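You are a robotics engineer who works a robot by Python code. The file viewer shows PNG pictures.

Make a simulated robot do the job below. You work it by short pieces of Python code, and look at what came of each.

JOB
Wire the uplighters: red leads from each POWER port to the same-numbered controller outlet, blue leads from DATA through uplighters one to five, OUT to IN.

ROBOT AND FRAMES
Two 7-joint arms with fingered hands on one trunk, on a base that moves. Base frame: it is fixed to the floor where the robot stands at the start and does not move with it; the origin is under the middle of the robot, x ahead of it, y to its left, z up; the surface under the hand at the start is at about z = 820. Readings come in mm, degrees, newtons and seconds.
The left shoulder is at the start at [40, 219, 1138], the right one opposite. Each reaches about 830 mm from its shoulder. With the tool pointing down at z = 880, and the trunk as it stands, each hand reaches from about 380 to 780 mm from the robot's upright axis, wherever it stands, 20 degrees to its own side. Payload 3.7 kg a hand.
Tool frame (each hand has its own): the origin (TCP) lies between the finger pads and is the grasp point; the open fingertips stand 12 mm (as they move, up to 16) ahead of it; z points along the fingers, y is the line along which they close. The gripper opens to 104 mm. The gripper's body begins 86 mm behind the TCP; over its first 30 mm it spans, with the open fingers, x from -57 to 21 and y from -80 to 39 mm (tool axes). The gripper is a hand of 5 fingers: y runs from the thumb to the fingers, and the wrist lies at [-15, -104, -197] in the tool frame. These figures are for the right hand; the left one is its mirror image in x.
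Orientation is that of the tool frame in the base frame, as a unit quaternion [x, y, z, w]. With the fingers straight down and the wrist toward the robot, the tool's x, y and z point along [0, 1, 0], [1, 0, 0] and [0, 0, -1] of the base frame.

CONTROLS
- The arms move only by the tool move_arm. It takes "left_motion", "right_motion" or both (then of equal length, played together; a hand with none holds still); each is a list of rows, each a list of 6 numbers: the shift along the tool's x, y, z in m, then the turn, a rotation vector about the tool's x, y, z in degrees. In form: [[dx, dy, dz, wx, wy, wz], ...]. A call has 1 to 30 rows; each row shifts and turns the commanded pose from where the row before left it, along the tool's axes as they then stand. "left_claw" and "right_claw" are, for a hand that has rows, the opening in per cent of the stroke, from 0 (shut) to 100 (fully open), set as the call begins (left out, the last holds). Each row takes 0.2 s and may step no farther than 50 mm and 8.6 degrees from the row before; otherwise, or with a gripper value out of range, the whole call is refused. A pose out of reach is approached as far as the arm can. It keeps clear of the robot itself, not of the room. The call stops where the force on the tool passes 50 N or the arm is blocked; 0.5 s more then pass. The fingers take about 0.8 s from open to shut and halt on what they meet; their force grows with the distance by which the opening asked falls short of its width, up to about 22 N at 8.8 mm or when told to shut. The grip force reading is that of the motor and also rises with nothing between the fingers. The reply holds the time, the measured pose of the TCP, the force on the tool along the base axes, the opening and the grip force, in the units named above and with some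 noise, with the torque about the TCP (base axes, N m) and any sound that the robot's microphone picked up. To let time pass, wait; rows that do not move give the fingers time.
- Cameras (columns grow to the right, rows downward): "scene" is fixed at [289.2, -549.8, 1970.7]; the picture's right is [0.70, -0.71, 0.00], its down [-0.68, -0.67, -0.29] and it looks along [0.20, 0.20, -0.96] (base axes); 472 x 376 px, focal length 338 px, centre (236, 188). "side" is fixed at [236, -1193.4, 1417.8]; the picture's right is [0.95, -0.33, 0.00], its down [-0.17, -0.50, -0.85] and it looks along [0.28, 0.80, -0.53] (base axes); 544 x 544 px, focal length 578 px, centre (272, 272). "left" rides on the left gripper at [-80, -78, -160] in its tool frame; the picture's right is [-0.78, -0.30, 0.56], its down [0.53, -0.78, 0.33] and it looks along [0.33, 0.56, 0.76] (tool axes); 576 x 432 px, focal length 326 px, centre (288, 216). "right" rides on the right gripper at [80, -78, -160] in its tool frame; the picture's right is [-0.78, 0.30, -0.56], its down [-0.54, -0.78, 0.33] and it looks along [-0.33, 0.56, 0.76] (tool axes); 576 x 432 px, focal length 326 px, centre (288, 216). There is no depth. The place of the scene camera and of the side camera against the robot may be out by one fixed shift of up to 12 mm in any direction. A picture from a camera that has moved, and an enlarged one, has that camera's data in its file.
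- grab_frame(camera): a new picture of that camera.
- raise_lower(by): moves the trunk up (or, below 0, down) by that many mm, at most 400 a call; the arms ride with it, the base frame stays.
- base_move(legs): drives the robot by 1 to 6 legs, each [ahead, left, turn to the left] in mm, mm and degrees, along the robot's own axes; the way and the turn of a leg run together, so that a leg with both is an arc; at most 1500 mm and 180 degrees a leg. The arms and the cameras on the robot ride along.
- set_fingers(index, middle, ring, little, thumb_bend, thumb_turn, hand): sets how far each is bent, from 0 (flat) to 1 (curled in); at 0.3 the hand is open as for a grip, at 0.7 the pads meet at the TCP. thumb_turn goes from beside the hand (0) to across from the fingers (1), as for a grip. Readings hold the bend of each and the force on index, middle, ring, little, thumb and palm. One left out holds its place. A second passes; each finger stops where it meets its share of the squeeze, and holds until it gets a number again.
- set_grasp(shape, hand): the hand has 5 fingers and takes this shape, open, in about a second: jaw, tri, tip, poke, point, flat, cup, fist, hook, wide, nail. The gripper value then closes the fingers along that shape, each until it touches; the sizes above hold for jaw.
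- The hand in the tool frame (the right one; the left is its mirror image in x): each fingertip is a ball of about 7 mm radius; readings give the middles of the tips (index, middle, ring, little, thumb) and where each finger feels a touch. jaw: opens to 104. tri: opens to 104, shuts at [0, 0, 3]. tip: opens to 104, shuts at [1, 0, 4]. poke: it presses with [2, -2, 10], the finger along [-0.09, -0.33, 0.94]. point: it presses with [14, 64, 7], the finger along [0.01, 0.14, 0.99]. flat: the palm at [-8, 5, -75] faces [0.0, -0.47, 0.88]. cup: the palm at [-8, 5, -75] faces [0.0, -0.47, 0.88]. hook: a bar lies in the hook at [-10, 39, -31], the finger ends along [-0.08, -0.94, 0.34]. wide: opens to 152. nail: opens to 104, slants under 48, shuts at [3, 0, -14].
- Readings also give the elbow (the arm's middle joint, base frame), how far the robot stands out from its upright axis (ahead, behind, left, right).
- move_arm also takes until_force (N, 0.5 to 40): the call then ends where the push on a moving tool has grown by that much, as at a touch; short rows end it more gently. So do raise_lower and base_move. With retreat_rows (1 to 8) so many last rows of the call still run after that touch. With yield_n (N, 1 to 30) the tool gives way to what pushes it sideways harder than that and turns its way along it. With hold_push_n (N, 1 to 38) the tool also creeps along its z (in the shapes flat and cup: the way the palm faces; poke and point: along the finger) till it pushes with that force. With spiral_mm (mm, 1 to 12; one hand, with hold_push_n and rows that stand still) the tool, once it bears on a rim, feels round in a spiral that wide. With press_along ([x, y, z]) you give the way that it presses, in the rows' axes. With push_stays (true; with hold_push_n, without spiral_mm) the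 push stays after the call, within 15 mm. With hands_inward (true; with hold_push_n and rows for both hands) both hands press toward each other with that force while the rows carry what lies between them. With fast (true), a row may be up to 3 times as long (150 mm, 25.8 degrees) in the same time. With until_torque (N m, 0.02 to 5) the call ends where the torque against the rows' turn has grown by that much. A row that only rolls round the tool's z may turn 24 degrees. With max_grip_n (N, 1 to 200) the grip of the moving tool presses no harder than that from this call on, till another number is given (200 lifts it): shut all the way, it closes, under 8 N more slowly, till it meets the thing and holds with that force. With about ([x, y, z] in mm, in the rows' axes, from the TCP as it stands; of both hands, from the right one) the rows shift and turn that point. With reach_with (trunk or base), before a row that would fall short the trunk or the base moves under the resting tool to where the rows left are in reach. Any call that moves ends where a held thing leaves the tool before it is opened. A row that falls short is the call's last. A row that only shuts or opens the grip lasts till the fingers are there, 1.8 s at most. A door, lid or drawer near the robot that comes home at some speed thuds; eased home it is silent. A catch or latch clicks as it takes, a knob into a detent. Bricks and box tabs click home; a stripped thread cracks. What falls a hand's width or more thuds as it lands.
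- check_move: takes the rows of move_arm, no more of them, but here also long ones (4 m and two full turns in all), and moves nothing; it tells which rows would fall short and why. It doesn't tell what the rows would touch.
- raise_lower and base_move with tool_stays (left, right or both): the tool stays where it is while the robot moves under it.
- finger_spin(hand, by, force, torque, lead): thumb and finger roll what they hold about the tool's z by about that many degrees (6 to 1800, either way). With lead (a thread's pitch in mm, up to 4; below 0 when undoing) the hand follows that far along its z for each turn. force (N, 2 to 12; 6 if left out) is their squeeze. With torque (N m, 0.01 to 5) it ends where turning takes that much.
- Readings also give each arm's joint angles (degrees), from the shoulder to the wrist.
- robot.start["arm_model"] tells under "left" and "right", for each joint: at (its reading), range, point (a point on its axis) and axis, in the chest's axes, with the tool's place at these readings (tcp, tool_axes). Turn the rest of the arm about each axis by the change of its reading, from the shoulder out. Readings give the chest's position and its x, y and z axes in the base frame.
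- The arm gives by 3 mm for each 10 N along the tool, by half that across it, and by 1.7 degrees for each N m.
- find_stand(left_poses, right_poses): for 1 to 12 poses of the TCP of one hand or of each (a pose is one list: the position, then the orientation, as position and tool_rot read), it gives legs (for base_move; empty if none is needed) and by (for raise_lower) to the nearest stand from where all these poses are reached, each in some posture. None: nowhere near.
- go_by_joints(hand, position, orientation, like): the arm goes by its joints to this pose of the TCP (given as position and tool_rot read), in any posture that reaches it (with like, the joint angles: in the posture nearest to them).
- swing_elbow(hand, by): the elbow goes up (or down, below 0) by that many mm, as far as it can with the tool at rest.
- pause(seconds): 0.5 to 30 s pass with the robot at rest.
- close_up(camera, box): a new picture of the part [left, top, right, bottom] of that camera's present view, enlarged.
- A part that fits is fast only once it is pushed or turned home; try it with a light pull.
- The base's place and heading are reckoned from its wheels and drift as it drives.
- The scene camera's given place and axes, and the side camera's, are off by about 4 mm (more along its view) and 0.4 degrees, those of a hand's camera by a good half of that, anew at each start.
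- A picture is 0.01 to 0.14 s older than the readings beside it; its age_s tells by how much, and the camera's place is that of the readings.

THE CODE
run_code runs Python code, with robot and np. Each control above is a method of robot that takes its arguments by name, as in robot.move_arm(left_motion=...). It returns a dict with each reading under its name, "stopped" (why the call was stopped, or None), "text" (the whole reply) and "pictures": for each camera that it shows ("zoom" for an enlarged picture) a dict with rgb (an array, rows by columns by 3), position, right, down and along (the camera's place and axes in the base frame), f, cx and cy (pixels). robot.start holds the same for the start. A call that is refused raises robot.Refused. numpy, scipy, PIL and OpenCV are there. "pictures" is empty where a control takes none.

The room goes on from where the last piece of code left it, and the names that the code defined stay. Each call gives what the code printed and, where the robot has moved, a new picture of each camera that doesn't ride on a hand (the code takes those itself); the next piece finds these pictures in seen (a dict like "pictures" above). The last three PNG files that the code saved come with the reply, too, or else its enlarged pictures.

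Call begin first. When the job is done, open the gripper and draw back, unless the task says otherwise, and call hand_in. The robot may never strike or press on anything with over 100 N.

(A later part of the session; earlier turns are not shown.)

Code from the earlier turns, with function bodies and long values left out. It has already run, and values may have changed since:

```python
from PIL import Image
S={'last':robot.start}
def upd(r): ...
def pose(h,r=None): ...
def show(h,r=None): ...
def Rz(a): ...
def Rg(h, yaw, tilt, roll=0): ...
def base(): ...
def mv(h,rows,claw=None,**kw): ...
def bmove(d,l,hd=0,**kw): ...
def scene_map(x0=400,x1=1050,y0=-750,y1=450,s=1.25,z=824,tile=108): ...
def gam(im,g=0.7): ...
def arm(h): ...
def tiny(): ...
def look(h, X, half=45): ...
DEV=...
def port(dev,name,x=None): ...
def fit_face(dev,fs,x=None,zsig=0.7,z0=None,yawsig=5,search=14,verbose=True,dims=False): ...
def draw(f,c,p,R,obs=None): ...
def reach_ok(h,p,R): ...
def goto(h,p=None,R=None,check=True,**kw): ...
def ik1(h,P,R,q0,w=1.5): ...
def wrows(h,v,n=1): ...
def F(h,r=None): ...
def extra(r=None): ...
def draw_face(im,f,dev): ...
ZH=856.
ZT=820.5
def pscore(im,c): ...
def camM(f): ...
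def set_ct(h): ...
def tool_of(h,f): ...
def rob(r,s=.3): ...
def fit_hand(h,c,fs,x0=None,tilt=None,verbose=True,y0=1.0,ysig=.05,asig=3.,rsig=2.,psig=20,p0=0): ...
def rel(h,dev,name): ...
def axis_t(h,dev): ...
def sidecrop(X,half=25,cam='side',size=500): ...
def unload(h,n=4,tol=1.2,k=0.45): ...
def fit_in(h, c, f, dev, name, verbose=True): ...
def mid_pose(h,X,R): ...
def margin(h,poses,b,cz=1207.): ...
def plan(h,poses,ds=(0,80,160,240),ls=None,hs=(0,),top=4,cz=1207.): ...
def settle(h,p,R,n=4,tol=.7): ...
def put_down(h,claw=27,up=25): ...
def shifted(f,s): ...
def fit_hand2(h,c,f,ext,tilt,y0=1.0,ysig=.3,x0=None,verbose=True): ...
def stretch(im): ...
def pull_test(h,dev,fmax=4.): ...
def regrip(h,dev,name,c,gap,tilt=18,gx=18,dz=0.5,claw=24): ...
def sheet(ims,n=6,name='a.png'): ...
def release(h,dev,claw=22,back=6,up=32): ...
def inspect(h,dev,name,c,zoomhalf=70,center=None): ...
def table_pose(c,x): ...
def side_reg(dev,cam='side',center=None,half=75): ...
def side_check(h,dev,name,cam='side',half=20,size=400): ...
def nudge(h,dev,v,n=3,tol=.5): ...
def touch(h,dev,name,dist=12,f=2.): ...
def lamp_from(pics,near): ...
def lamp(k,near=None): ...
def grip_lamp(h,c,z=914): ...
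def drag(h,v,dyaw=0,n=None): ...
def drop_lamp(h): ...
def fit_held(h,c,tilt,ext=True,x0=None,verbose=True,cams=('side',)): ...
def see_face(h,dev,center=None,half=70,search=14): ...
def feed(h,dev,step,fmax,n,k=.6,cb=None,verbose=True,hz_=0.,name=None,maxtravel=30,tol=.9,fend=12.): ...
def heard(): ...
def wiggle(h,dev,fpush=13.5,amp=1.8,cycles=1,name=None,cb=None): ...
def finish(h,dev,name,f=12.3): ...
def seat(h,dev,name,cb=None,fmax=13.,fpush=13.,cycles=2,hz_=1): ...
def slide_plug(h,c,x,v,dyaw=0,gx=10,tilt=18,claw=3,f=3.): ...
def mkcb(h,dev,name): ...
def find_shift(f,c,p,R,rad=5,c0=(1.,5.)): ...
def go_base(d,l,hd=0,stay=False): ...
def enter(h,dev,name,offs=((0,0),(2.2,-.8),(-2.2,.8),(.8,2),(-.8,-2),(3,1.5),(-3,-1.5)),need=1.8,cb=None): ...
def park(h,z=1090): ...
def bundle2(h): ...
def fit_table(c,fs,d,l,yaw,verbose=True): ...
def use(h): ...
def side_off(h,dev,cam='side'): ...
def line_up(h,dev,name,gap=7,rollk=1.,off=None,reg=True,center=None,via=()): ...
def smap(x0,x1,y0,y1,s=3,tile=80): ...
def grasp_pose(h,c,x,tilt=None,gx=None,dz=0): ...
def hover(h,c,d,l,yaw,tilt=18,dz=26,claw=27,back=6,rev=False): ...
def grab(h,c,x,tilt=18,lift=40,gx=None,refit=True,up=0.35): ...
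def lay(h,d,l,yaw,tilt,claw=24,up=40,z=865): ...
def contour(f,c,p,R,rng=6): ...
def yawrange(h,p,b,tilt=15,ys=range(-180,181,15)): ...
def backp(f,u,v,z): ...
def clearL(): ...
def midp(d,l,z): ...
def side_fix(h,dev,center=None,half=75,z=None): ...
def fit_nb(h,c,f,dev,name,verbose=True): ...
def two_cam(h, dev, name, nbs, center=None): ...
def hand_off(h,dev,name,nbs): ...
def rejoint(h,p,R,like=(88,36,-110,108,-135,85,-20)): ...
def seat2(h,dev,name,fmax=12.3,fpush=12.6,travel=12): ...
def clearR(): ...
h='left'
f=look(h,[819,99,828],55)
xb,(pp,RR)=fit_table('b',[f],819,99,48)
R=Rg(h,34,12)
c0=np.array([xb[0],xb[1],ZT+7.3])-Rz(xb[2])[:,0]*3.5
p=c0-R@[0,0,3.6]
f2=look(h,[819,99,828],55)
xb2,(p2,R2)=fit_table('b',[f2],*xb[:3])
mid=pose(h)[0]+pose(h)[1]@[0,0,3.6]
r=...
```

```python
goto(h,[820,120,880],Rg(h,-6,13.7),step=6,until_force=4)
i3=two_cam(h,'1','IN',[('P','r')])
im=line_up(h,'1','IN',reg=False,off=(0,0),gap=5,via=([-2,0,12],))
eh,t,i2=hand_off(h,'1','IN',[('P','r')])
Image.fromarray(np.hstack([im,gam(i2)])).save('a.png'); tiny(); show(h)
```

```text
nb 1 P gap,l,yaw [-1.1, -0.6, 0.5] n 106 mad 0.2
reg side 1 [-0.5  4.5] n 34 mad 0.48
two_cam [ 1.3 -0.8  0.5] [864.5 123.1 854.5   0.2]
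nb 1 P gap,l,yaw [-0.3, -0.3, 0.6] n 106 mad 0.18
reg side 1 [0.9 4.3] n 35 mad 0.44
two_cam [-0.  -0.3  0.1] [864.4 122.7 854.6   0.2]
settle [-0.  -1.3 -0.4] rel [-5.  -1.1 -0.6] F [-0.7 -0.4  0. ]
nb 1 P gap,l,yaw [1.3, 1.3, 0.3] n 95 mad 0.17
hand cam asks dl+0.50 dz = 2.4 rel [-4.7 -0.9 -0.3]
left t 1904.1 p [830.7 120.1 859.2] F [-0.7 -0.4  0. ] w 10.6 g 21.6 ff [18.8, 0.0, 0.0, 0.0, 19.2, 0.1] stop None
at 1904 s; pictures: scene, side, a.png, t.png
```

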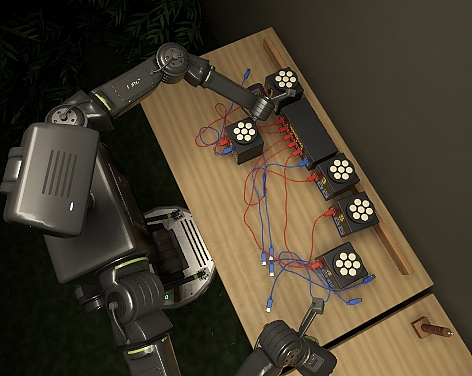

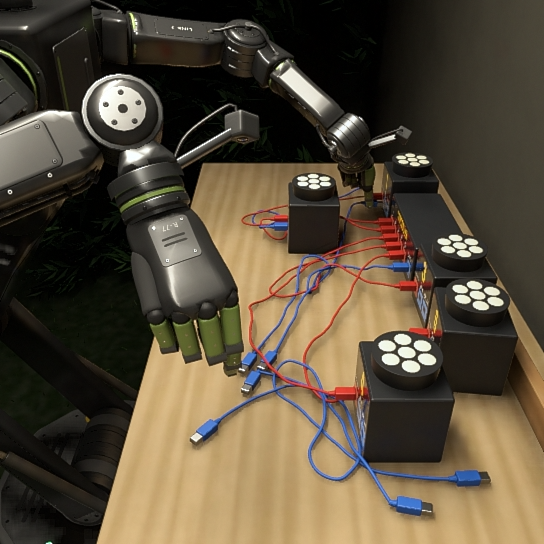

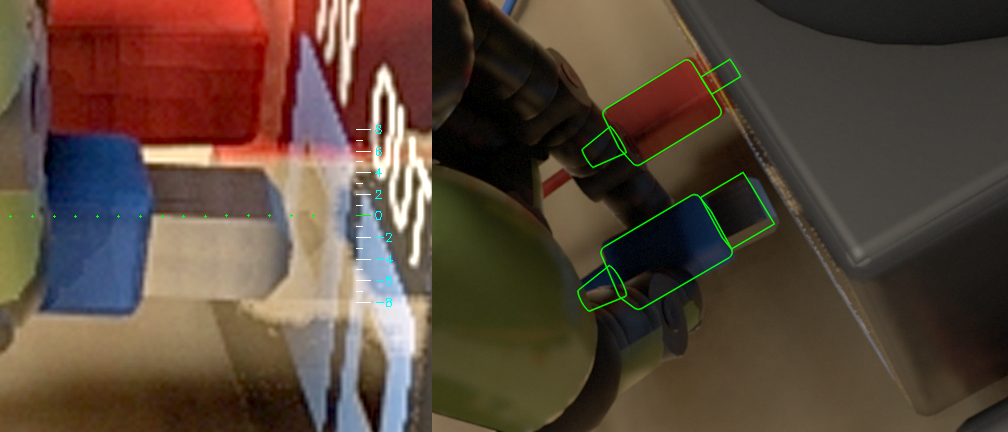

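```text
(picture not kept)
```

```python
nudge(h,'1',[0,0.9,1.4]); print(rel(h,'1','IN'))
ims=[side_check(h,'1','IN',size=432)]
ok=enter(h,'1','IN',offs=((0,0),),need=3.0); print(ok)
ims.append(side_check(h,'1','IN',size=432))
if ok:
    ok2=seat(h,'1','IN',fmax=12.5); print('seated',ok2); show(h); ims.append(side_check(h,'1','IN',size=432))
Image.fromarray(np.hstack(ims)).save('a.png'); tiny()
```

```text
[-5.9  0.7  1.6]
try (0, 0) end [ 4.9  1.6  0.8 -4.7 -0.   0.3] max 5.4
True
feed 8 snap True
[[  5.9   0.3  -0.8  -5.7   0.1   0.5]
 [  6.5   2.1  -0.2  -8.   -0.3   0.7]
 [ 11.4   0.8  -1.5  -8.7  -0.1   0. ]
 [ 12.3   1.6  -0.7 -11.8  -0.5   0.1]]
seated True
left t 1923.9 p [848.2 122.7 858.8] F [-12.8   0.3   0.4] w 10.6 g 21.6 ff [19.4, 0.1, 0.0, 0.0, 19.8, 0.0] stop None
at 1924 s; pictures: scene, side, a.png, t.png
```

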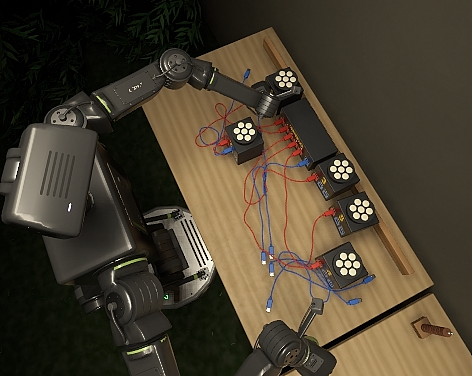

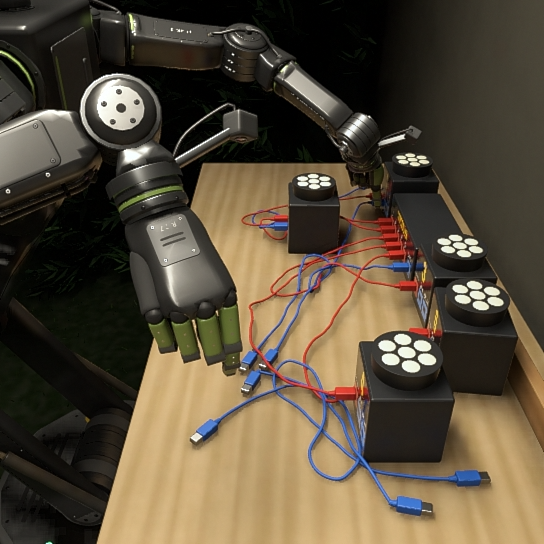

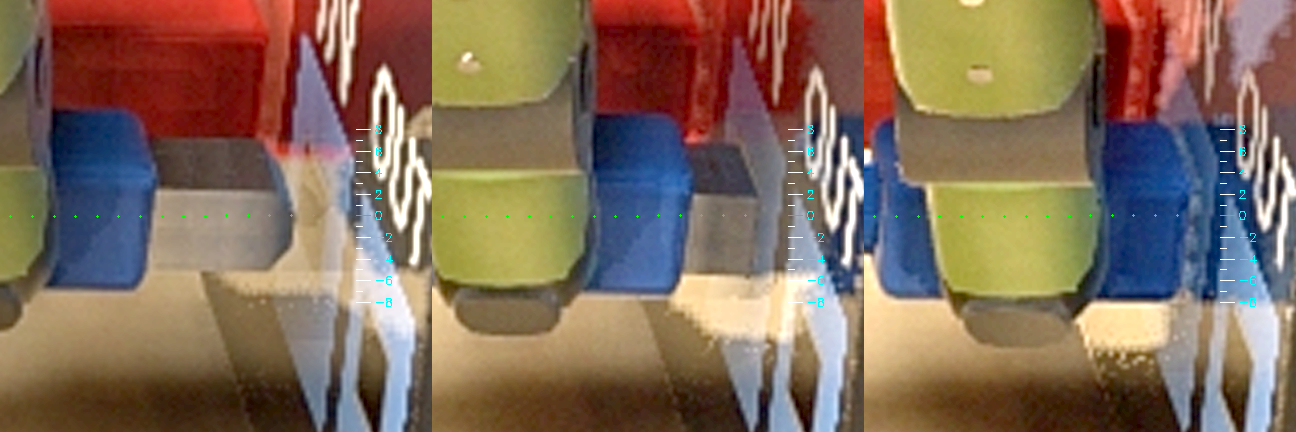

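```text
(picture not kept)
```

```python
release(h,'1',claw=18,back=10)
goto(h,[800,150,1000],step=15,until_force=5)
print(margin(h,[(np.array([846,276,830.]),Rg(h,y,15)) for y in (20,30,40,45)],base()))
goto(h,[820,280,960],Rg(h,20,15),claw=25); goto(h,[825,280,872],Rg(h,20,15),step=10,until_force=4)
f=look(h,[849,279,828],55); xb,(pp,RR)=fit_table('b',[f],849.5,279.5,42)
Image.fromarray(gam(draw(f,'b',pp,RR))).save('a.png'); tiny()
S['rev']=False; print(reach_ok(h,*grasp_pose(h,'b',xb,15,dz=0))[1][:300])
```

```text
[25.608573148611455, -1, -1, -1]
plug b [844.5, 278.7, 45.5, -0.0] n 126 mad 0.09
left hand would fall short: row 3, 4 (row 3: the arm is stretched; short by 8.0 mm and 4.0 degrees; no clear posture reaches the last pose from here; it does with the base 100.0 mm ahead and 0.0 to the left; it does with the tool turned by [-9.0, -28.0, -6.0] degrees about the base axes; with reach_
at 1942 s; pictures: scene, side, a.png, t.png
```

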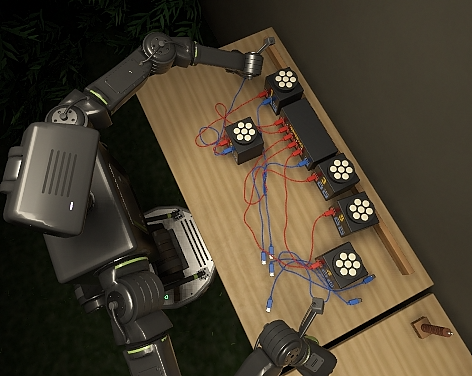

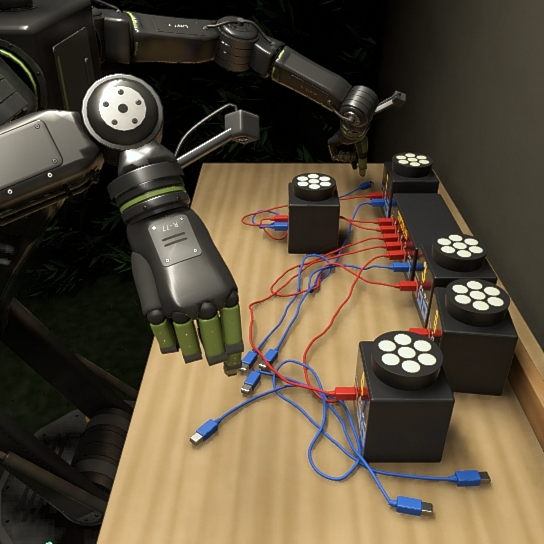

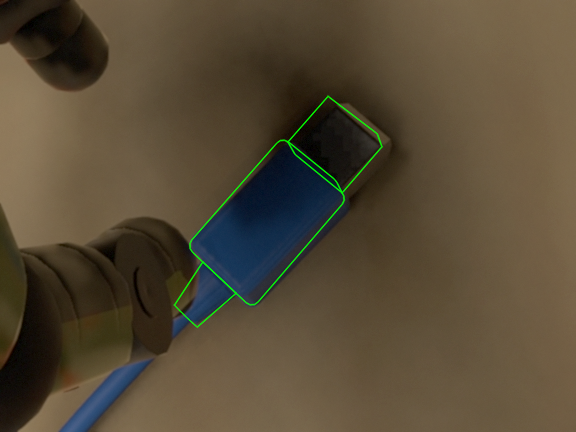

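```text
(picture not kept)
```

```python
for b in [(238,-130,0),(238,-80,0),(238,-80,10),(238,-100,10)]:
    print(b,[int(m) for m in margin(h,[(np.array([842,276,830.]),Rg(h,45,15)),(np.array([850,89,860.]),Rg(h,0,13))],b)])
goto(h,[790,280,1000],Rg(h,20,15))
bmove(236,-90,0)
x,im=hover(h,'b',845,278,45.5,tilt=15,claw=25)
Image.fromarray(gam(im)).save('a.png'); tiny(); arm(h)
```

```text
(238, -130, 0) [-1, 27]
(238, -80, 0) [-1, 25]
(238, -80, 10) [-1, 13]
(238, -100, 10) [-1, 16]
goto short left [-1.3  0.6  3.7] 0.3 []
base [238.2 -91.2  -0.2] None
goto short left [-0.5 -3.3  2.3] 0.3 []
plug b [843.0, 279.0, 46.2, -0.0] n 135 mad 0.11
left q [  76.7   10.3 -105.3   17.8 -109.2   95.5  -28.8] elbow [ 585.1  171.5 1130.7] chest [ 240.2  -88.3 1209.4]
at 1952 s; pictures: scene, side, a.png, t.png
```

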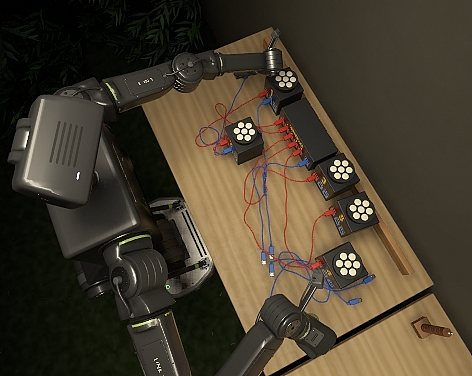

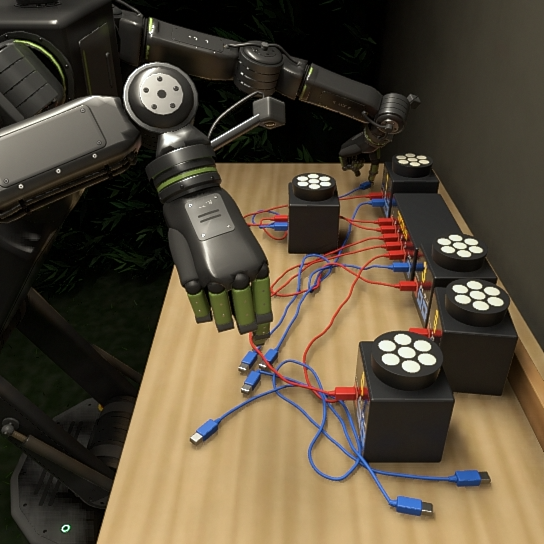

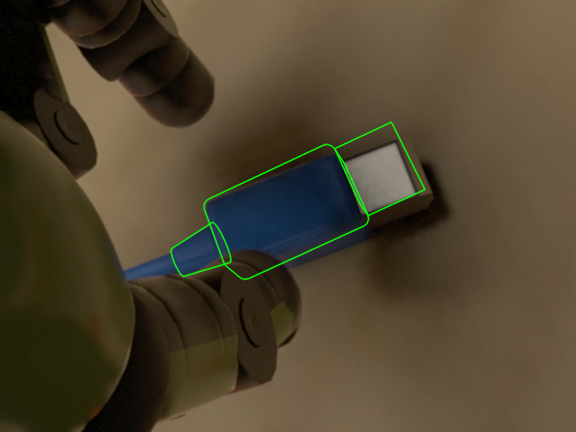

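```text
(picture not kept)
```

```python
r=upd(robot.raise_lower(by=-60,tool_stays='both')); arm(h); show(h); print(extra())
f=look(h,[844,278,830],55); x2=np.array([845.1,277.9,46,0]); x3,(pp,RR)=fit_table('b',[f],*x2[:3])
Image.fromarray(gam(np.hstack([draw(f,'b',*table_pose('b',x2)),draw(f,'b',pp,RR)]))).save('b.png')
i0=grab(h,'b',x2,tilt=15,lift=40,refit=False)
Image.fromarray(gam(i0)).save('a.png'); tiny()
```

```text
left q [  83.9   17.7 -104.9   33.5 -108.3  102.7  -24. ] elbow [ 582.1  207.9 1112.9] chest [ 239.5  -89.  1151.3]
left t 1953.9 p [837.2 271.5 858.6] F [-0.8 -0.8  0.3] w 24.0 g 0.0 ff [0.0, 0.1, 0.0, 0.0, 0.0, 0.1] stop None
[]
plug b [842.5, 278.4, 46.1, -0.0] n 136 mad 0.11
F [-0.4 -0.2 -0.5] mid [842.5 274.4 830.2] err [ 0.2 -0.6]
width 9.5 9.5 grip 22.2 22.2
at 1963 s; pictures: scene, side, b.png, a.png, t.png
```

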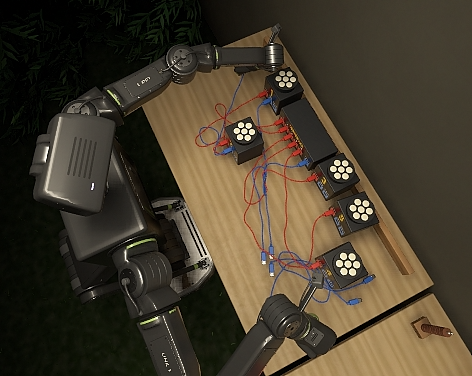

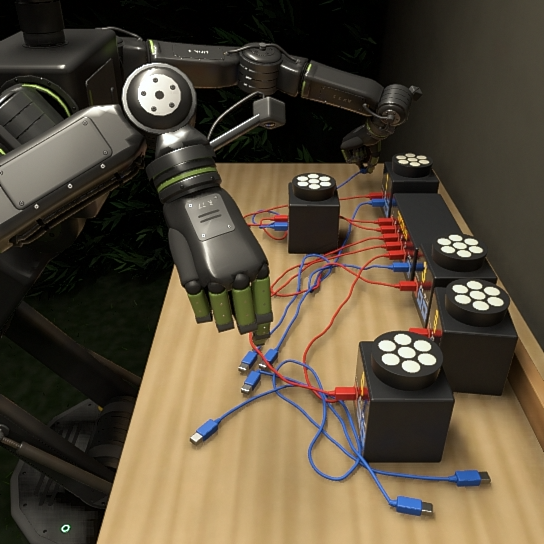

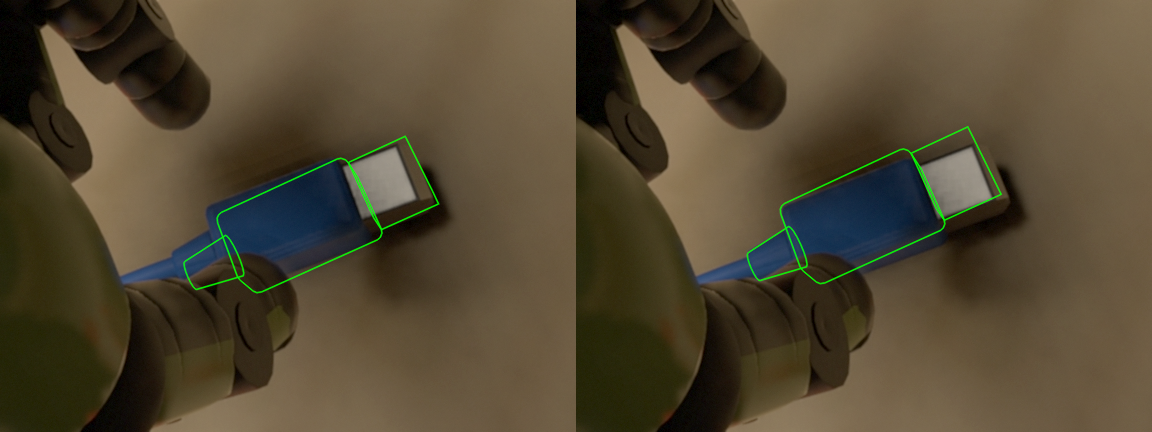

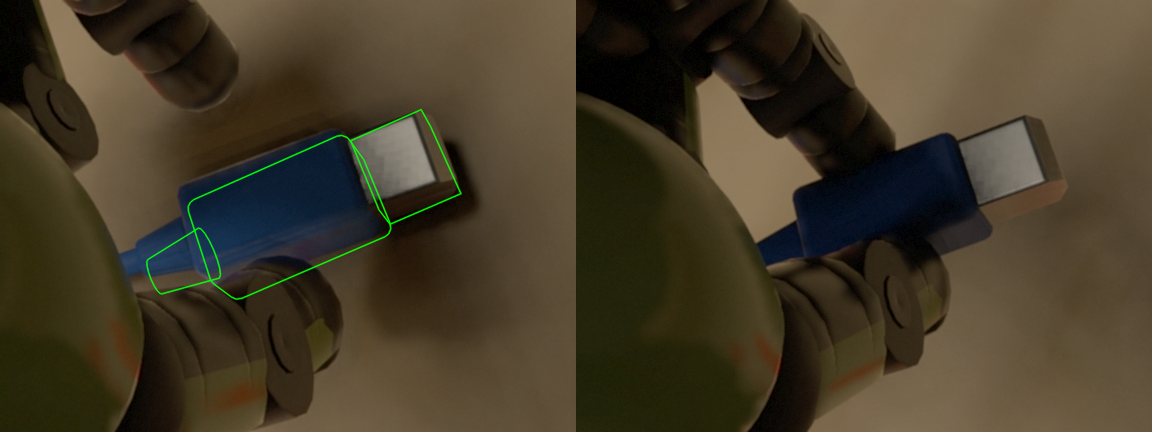

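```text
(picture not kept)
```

```python
goto(h,[800,250,900],Rg(h,15,15),step=12,until_force=4)
r=upd(robot.raise_lower(by=60,tool_stays='both'))
for p,y in [([790,170,910],0),([812,100,900],0),([815,85,876],0)]:
    r=goto(h,p,Rg(h,y,14),step=10,astep=5,until_force=4)
i1=fit_held(h,'b',15,x0=[17,2,-1.5,-2,0,0]); Image.fromarray(gam(i1)).save('a.png')
i3=two_cam(h,'1','OUT',[('IN','b')]); Image.fromarray(gam(i3)).save('b.png'); tiny(); arm(h)
```

```text
goto short left [-2.2 -2.1 -0.5] 0.2 []
held [16.0, 2.0, -1.5, -5.6, 1.9, 4.6, 0.8, 3.9] n 270 mad 0.18
nb 1 IN gap,l,yaw [0.2, 0.8, 0.5] n 108 mad 0.15
reg side 1 [0.9 4.2] n 32 mad 0.47
two_cam [ 0.1  0.8 -0.1] [864.5 123.6 854.6   0.2]
nb 1 IN gap,l,yaw [0.3, 0.0, 0.5] n 109 mad 0.15
reg side 1 [0.8 4. ] n 34 mad 0.49
two_cam [-0.  -0.   0.1] [864.5 123.5 854.7   0.2]
left q [  83.4   16.2 -108.2   72.3 -119.6   95.5  -23.8] elbow [ 585.1  201.2 1167.9] chest [ 239.2  -88.8 1211.4]
at 1977 s; pictures: scene, side, a.png, b.png, t.png
```

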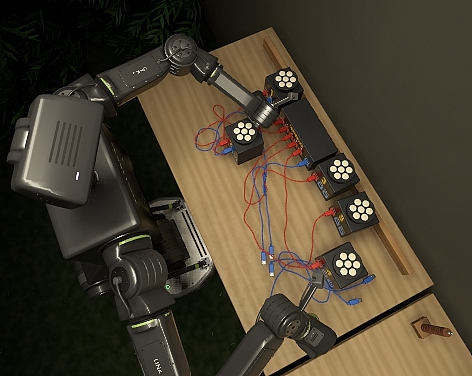

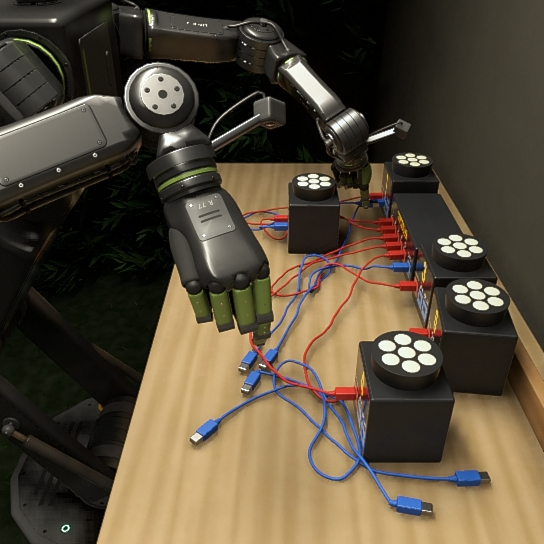

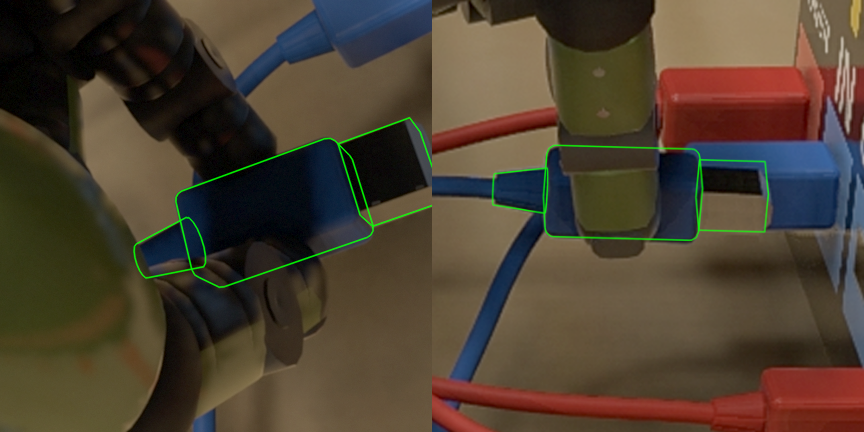

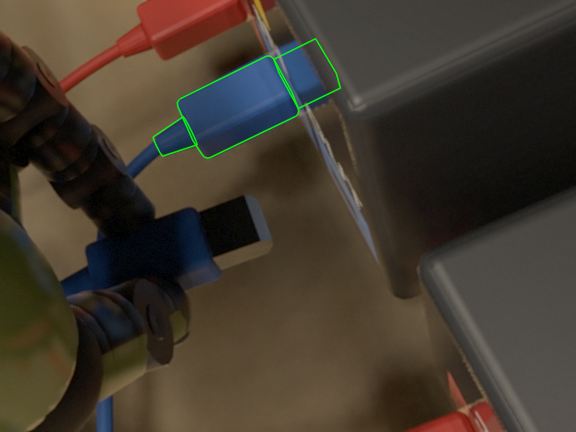

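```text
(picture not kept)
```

```python
goto(h,[818,82,858],Rg(h,4,14),step=8,astep=5,until_force=4)
i1=fit_held(h,'b',15,x0=[16,2,-1.5,-5,1,0]); Image.fromarray(gam(i1)).save('b.png')
i3=two_cam(h,'1','OUT',[('IN','b')])
im=line_up(h,'1','OUT',reg=False,off=(0,0),gap=5,via=([-3,-2,0],))
eh,t,i2=hand_off(h,'1','OUT',[('IN','b')])
Image.fromarray(np.hstack([im,gam(i2)])).save('a.png'); tiny(); show(h)
```

```text
held [15.9, 2.1, -1.5, -7.5, 0.7, 1.7, -0.4, 4.0] n 315 mad 0.2
nb 1 IN gap,l,yaw [1.5, -0.7, 0.5] n 115 mad 0.14
reg side 1 [0.8 4.3] n 29 mad 0.41
two_cam [-1.4 -1.   0.8] [863.1 122.5 855.5   0.2]
nb 1 IN gap,l,yaw [-0.0, -0.1, 0.5] n 112 mad 0.11
reg side 1 [-0.2  4.2] n 29 mad 0.37
two_cam [-0.2 -0.4  0.5] [862.8 122.1 855.9   0.2]
settle [-1.   0.1  0.6] rel [-6.   0.3  0.6] F [-0.  -1.2  0.1]
nb 1 IN gap,l,yaw [-0.8, 2.2, 0.7] n 131 mad 0.2
hand cam asks dl+0.36 dz = 1.5 rel [-5.2  0.2  1.4]
left t 1981.8 p [828.2  86.1 861.5] F [-0.  -1.2  0.1] w 9.4 g 21.5 ff [20.4, 0.1, 0.0, 0.0, 20.3, 0.1] stop None
at 1982 s; pictures: scene, side, b.png, a.png, t.png
```

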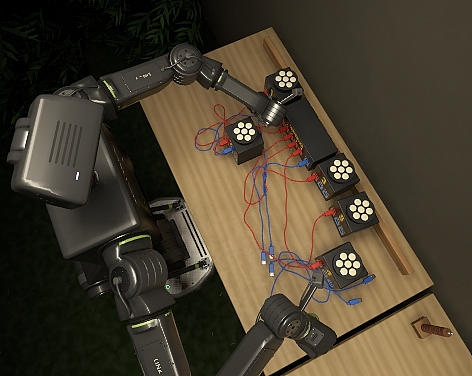

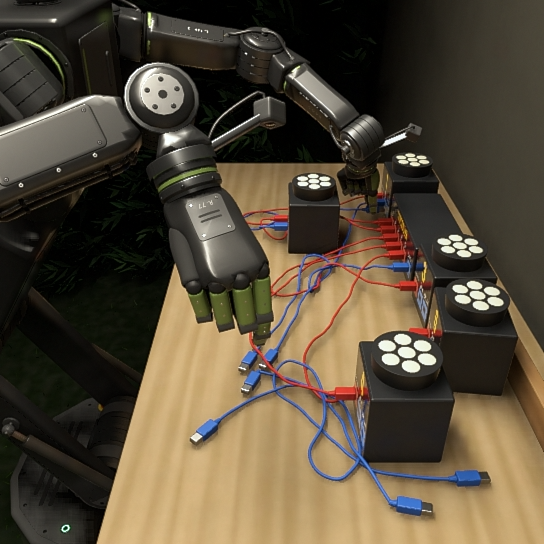

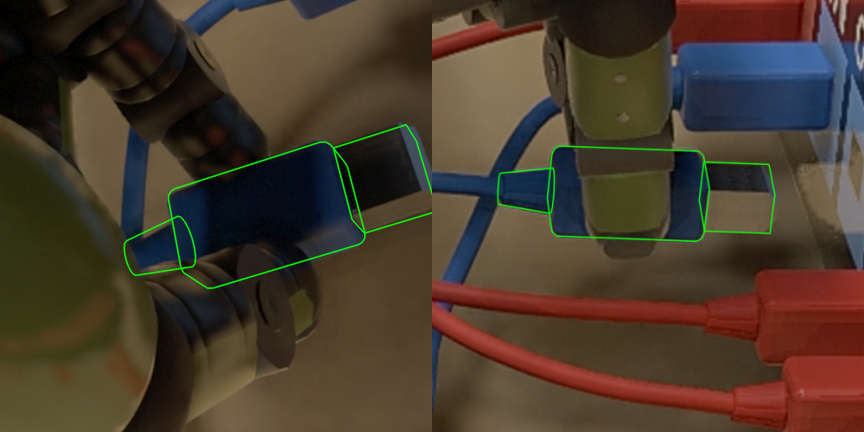

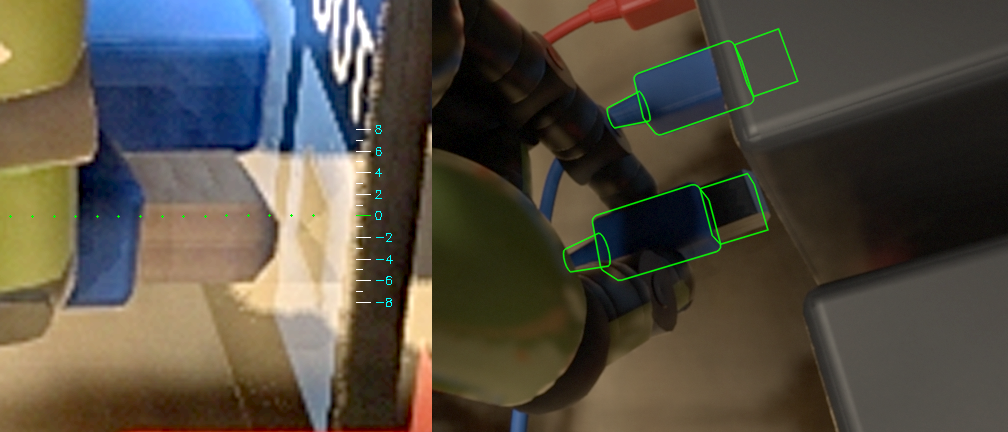

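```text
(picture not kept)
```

```python
nudge(h,'1',[0,0.7,0.1]); print(rel(h,'1','OUT'))
ims=[]
ok=enter(h,'1','OUT',offs=((0,0),),need=3.0); print(ok)
ims.append(side_check(h,'1','OUT',size=432))
if ok:
    ok2=seat(h,'1','OUT',fmax=12.5); print('seated',ok2); show(h); ims.append(side_check(h,'1','OUT',size=432))
Image.fromarray(np.hstack(ims)).save('a.png'); tiny()
```

```text
[-7.1  1.8  0.4]
try (0, 0) end [ 0.3  2.6  0.7 -4.2 -0.4  0.5] max 0.3
False
at 1989 s; pictures: scene, side, a.png, t.png
```

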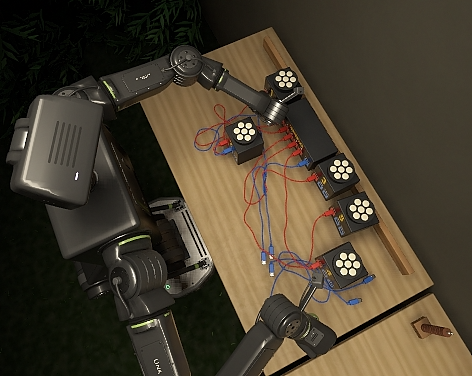

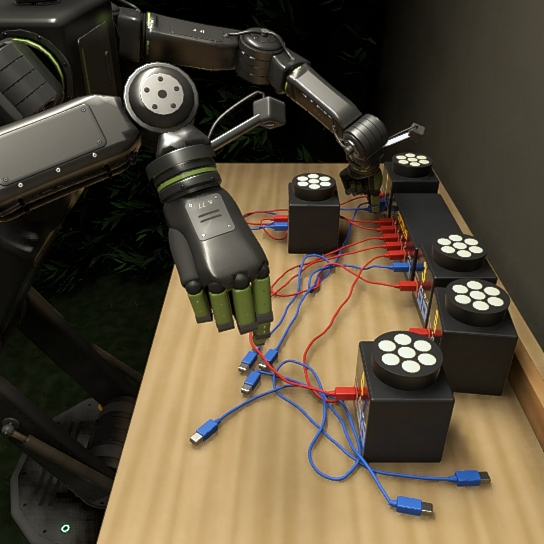

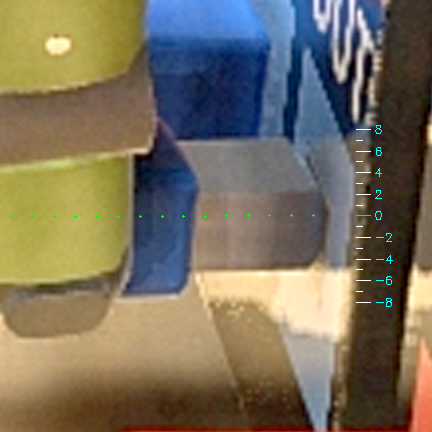

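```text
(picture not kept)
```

```python
def retry(h,dev,name,l,z,need=3.0):
    Rp=Rz(DEV[dev][3]); r=rel(h,dev,name)
    if r[0]>-3: mv(h,wrows(h,Rp@[-5,0,0],2))
    r=rel(h,dev,name); nudge(h,dev,[min(0,-4-r[0]),l-r[1],z-r[2]],n=3,tol=.5); print('start',rel(h,dev,name))
    return enter(h,dev,name,offs=((0,0),),need=need)
ims=[]
for l,z in [(0.3,0.3),(1.5,-1.0),(-1,1)]:
    ok=retry(h,'1','OUT',l,z); ims.append(side_check(h,'1','OUT',size=300))
    if ok: break
if ok:
    ok2=seat(h,'1','OUT',fmax=12.5); print('seated',ok2); show(h); ims.append(side_check(h,'1','OUT',size=300))
Image.fromarray(np.hstack(ims)).save('a.png'); tiny()
```

```text
start [-4.1  0.2 -0.3]
try (0, 0) end [ 2.5 -0.4  1.4 -3.7 -0.3 -0.1] max 2.5
start [-3.5  2.5 -0.4]
try (0, 0) end [ 5.3  2.2 -0.2 -3.7 -0.7  0.6] max 5.3
feed 7 snap False
[[  6.    0.2  -1.4  -4.   -0.9   0.4]
 [  6.7   1.4  -1.1  -6.6   0.2   0.7]
 [  8.3   0.3   0.6  -8.9   0.    0.2]
 [  9.9   0.8  -0.3 -13.    0.3   0.2]]
[ 0.  -1.8] [ 9.1 -0.4 -0.4] [-12.7   0.8   1.9] 
[ 1.8 -0.9] [ 9.8  1.8 -0.5] [-9.7 -2.3  0.5] 
[1.8 0.9] [12.1  1.4 -0.5] [-10.4  -1.9  -1.8] 
[0.  1.8] [12.3 -0.3  0.1] [-11.5  -0.3  -2.1] 
[-1.8  0.9] [13.6 -1.9  0.6] [-11.1   0.3  -0.5] ['heard: snap']
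finish [ 13.4  -2.3   0.1 -12.9   0.6  -0.3]
seated True
left t 2017.5 p [847.6  83.6 861.2] F [-13.2   0.6  -1.4] w 9.2 g 22.5 ff [21.3, 0.1, 0.0, 0.0, 19.4, 0.1] stop None
at 2018 s; pictures: scene, side, a.png, t.png
```

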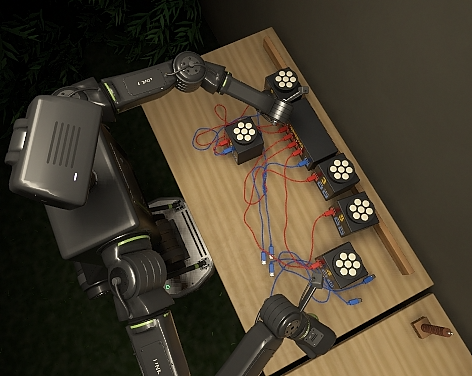

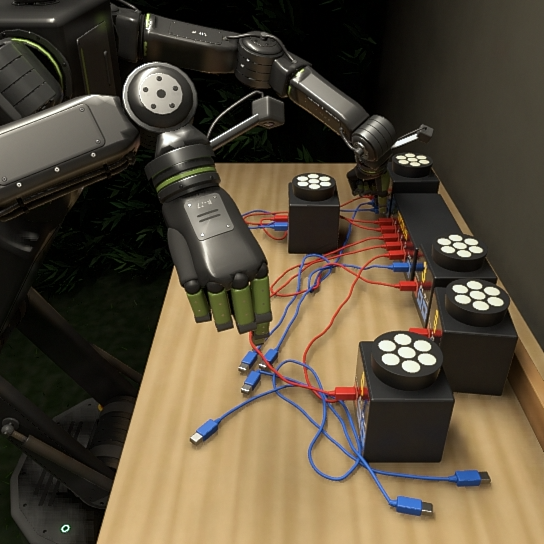

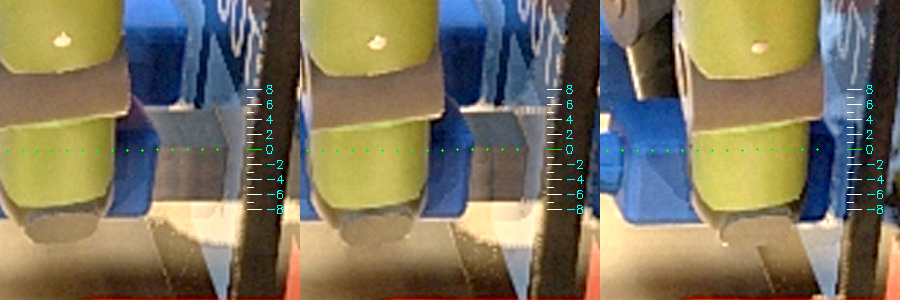

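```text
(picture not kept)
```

```python
release(h,'1',claw=18,back=10)
goto(h,[815,110,1000],step=15,until_force=5)
clearL()
Image.fromarray(gam(look('side',[850,110,860],50)['rgb'])).save('b.png')
bmove(170,-130,0)
Image.fromarray(gam(smap(470,900,-680,60,s=2))).save('m.png'); tiny()
```

```text
base [ 170.3 -131.1    0. ] None
at 2036 s; pictures: scene, side, b.png, m.png, t.png
```

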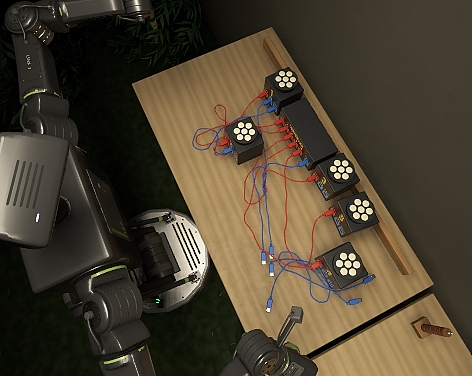

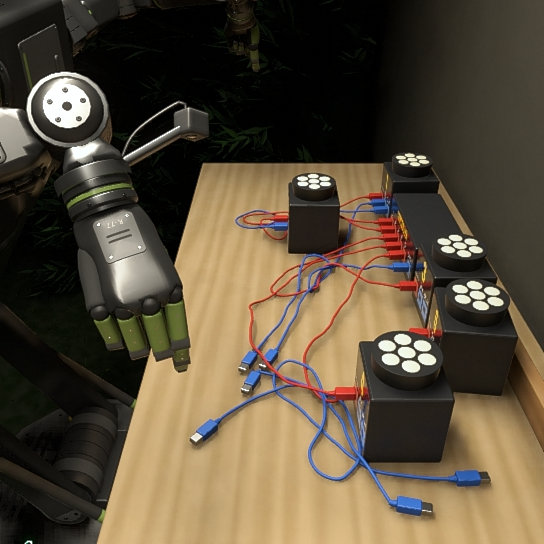

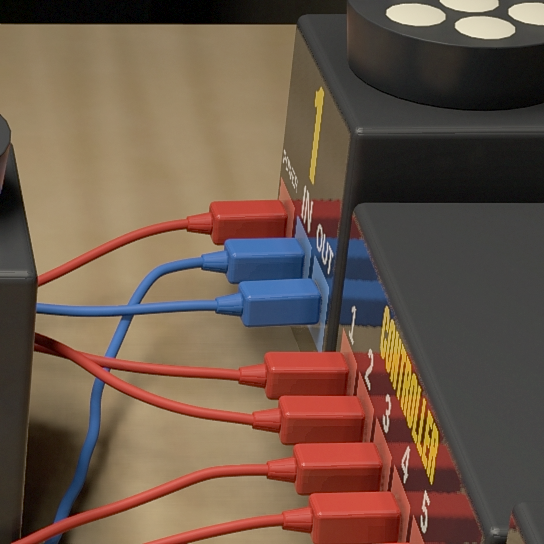

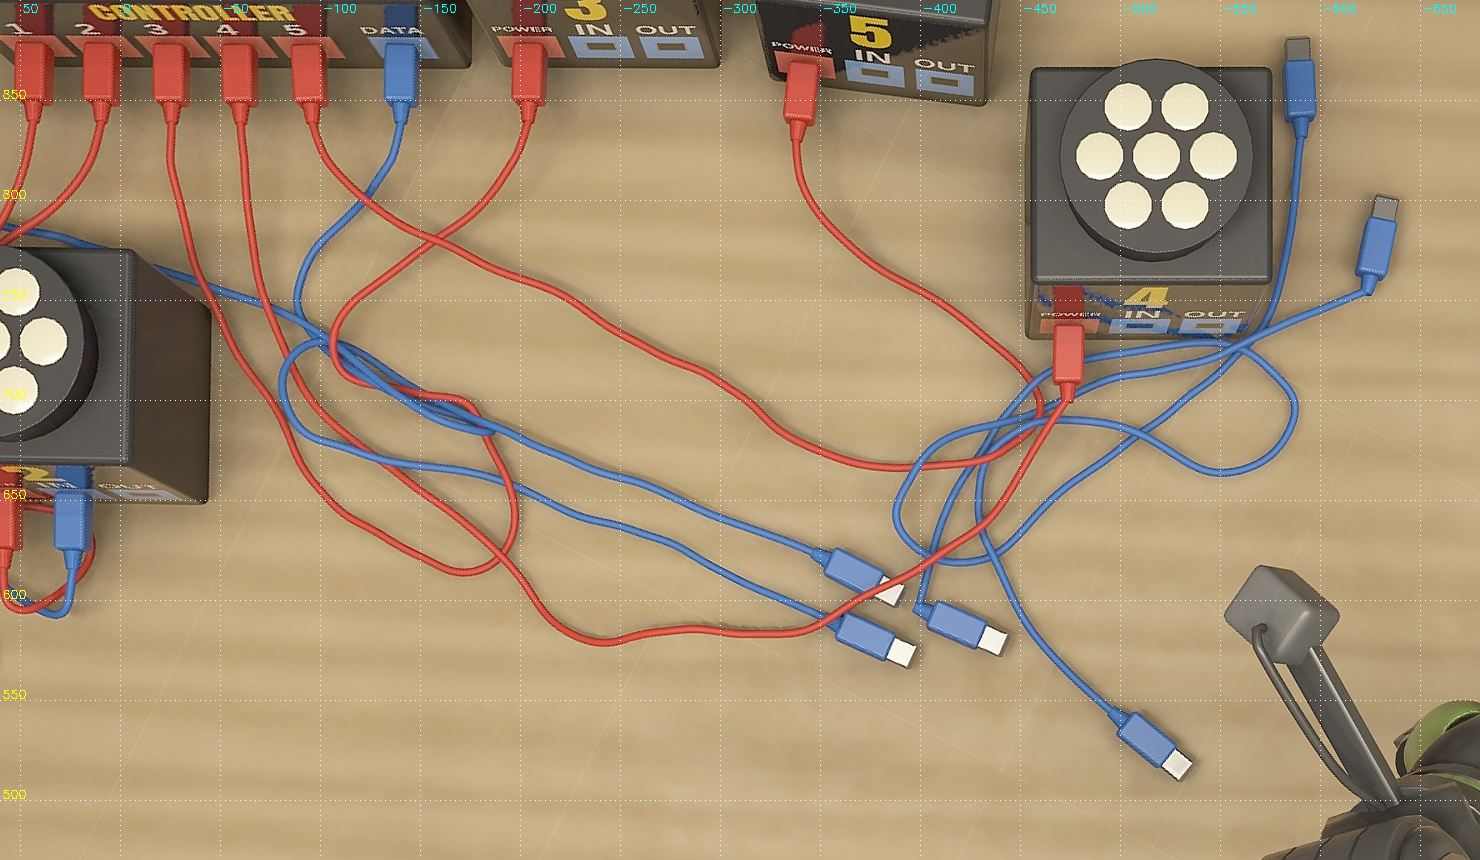

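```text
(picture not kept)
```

```python
h='right'
def mg(h,poses,b):
    out=[]
    for p,y,t in poses:
        Rb=Rz(b[2]); P=Rb.T@(np.array(p,float)-[b[0]+2,b[1],1207]); yy=(y-b[2])*(1 if h=='right' else -1)
        qq=np.array([88,36,-110,108,-135,85,np.clip(-20-yy*0.85,-165,160)]) if yy>-60 else np.array([80,25,-98,50,-60,95,np.clip(-yy*0.6,-165,160)])
        out.append(int(ik1(h,P,Rb.T@Rg(h,y,t),qq)[0]))
    return out
ps=[([612,-374,830],-113,15),([577,-379,830],-113,15),([680,-300,920],-50,15),([846,-249,860],0,15),([846,-283,860],0,15),([628,-28,860],0,15),([540,-28,880],0,15)]
for b in [(225,-130,0),(225,-60,0),(225,0,0),(225,60,0),(170,0,0),(170,60,0)]: print(b,mg(h,ps,b))
```

```text
(225, -130, 0) [23, 25, 15, 23, 26, 0, -1]
(225, -60, 0) [21, 22, 15, 27, 28, 9, 6]
(225, 0, 0) [19, 20, 15, 30, 31, 17, 13]
(225, 60, 0) [17, 18, 14, 33, 35, 20, 20]
(170, 0, 0) [15, 18, 14, 30, 33, 18, 16]
(170, 60, 0) [12, 16, 14, 33, 33, 20, 20]
at 2036 s; pictures: none, as the robot has not moved
```

```python
b=base(); goto('left',[b[0]+420,b[1]+400,1080],Rg('left',-10,10)); arm('left')
goto(h,[620,-480,1050],Rg(h,0,12))
bmove(215,0,0)
goto(h,[620,-380,1000],Rg(h,-55,15)); goto(h,[615,-370,930],Rg(h,-110,15)); arm(h)
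x,im=hover(h,'b',615-3.5,-367-6,-113,tilt=15,claw=22,dz=34)
Image.fromarray(gam(im)).save('a.png'); Image.fromarray(gam(look('side',[605,-370,835],50)['rgb'])).save('b.png'); tiny(); arm(h)
```

```text
left q [ 120.2   70.3 -113.5  122.  -114.   105.8  -51.5] elbow [ 321.5  384.6 1270.7] chest [ 168.1 -127.7 1215.5]
base [213.9   4.6   0.1] None
goto short right [-1.  -2.7 -1. ] 0.2 []
right q [  96.    48.1 -118.3   76.   -63.1  103.9   48.6] elbow [ 479.9 -438.  1225.4] chest [ 216.5    4.5 1209.1]
plug b [613.5, -369.9, -117.8, -0.0] n 138 mad 0.14
right q [  88.9   44.1 -121.2   69.6  -61.9   95.9   47. ] elbow [ 494.6 -424.2 1195.4] chest [ 216.8    4.7 1210.6]
at 2049 s; pictures: scene, side, a.png, b.png, t.png
```

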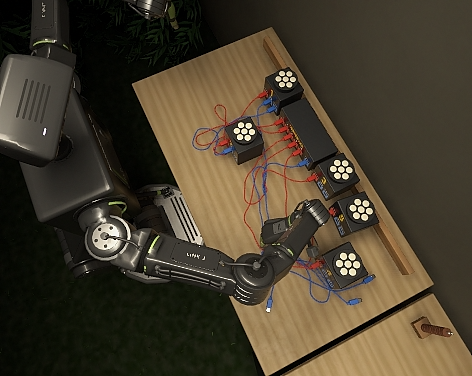

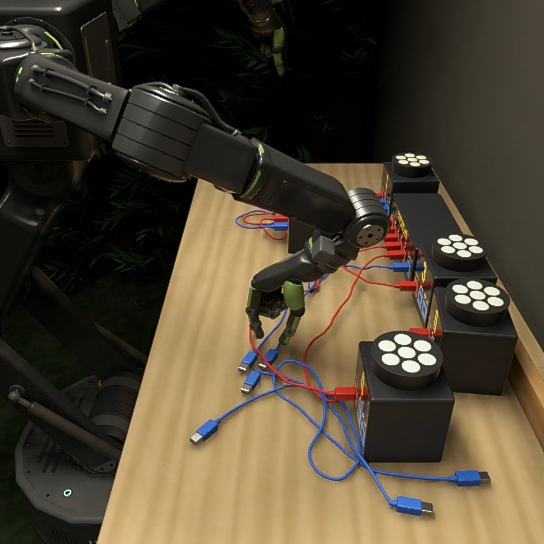

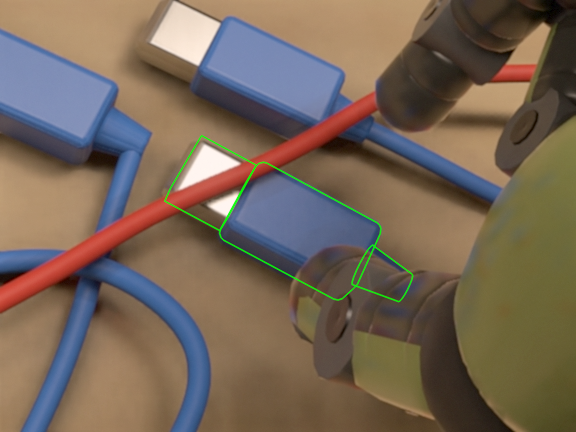

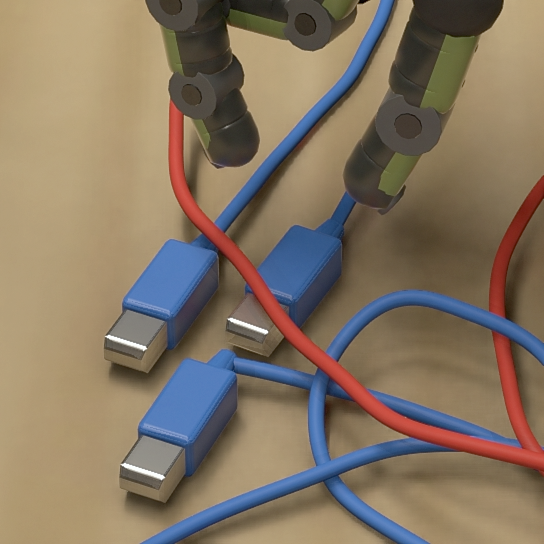

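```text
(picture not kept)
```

```python
i0=grab(h,'b',x,tilt=15,lift=3,gx=19)
mv(h,wrows(h,Rz(x[2])@[-30,0,2],6)); mv(h,wrows(h,Rz(x[2])@[-15,0,40],5)); show(h)
i1=look(h,pose(h)[0],70)['rgb']
for p,y in [([690,-290,925],-70),([740,-260,925],-25),([770,-262,890],20)]:
    r=goto(h,p,Rg(h,y,15),step=15,astep=6,until_force=4)
    if r['stopped']: break
DEV['3']=np.array([865,-249,856,-0.4])
gA=look(h,port('3','IN')+[0,-8,0],65); DEV['3']=fit_face('3',[gA],zsig=1,z0=ZH,search=14)
Image.fromarray(gam(np.hstack([i0,i1]))).save('a.png'); Image.fromarray(gam(draw_face(gA['rgb'].copy(),gA,'3'))).save('b.png'); tiny()
```

```text
plug b [613.9, -368.9, -117.5, 0.0] n 140 mad 0.13
F [0.  0.2 0.4] mid [ 617.6 -364.1  830.2] err [1.3 0.2]
width 6.2 6.2 grip 21.8 21.7 
right t 2064.3 p [ 637.1 -323.7  878.2] F [-0.6  0.8  0.2] w 6.2 g 22.2 ff [21.4, 0.0, 0.0, 0.0, 21.3, 0.0] stop None
goto short right [ 0.6 -1.9  2.8] 0.4 []
face 3 [865.4, -245.77, 856.03, -0.15] n 82 mad 0.05
at 2073 s; pictures: scene, side, a.png, b.png, t.png
```

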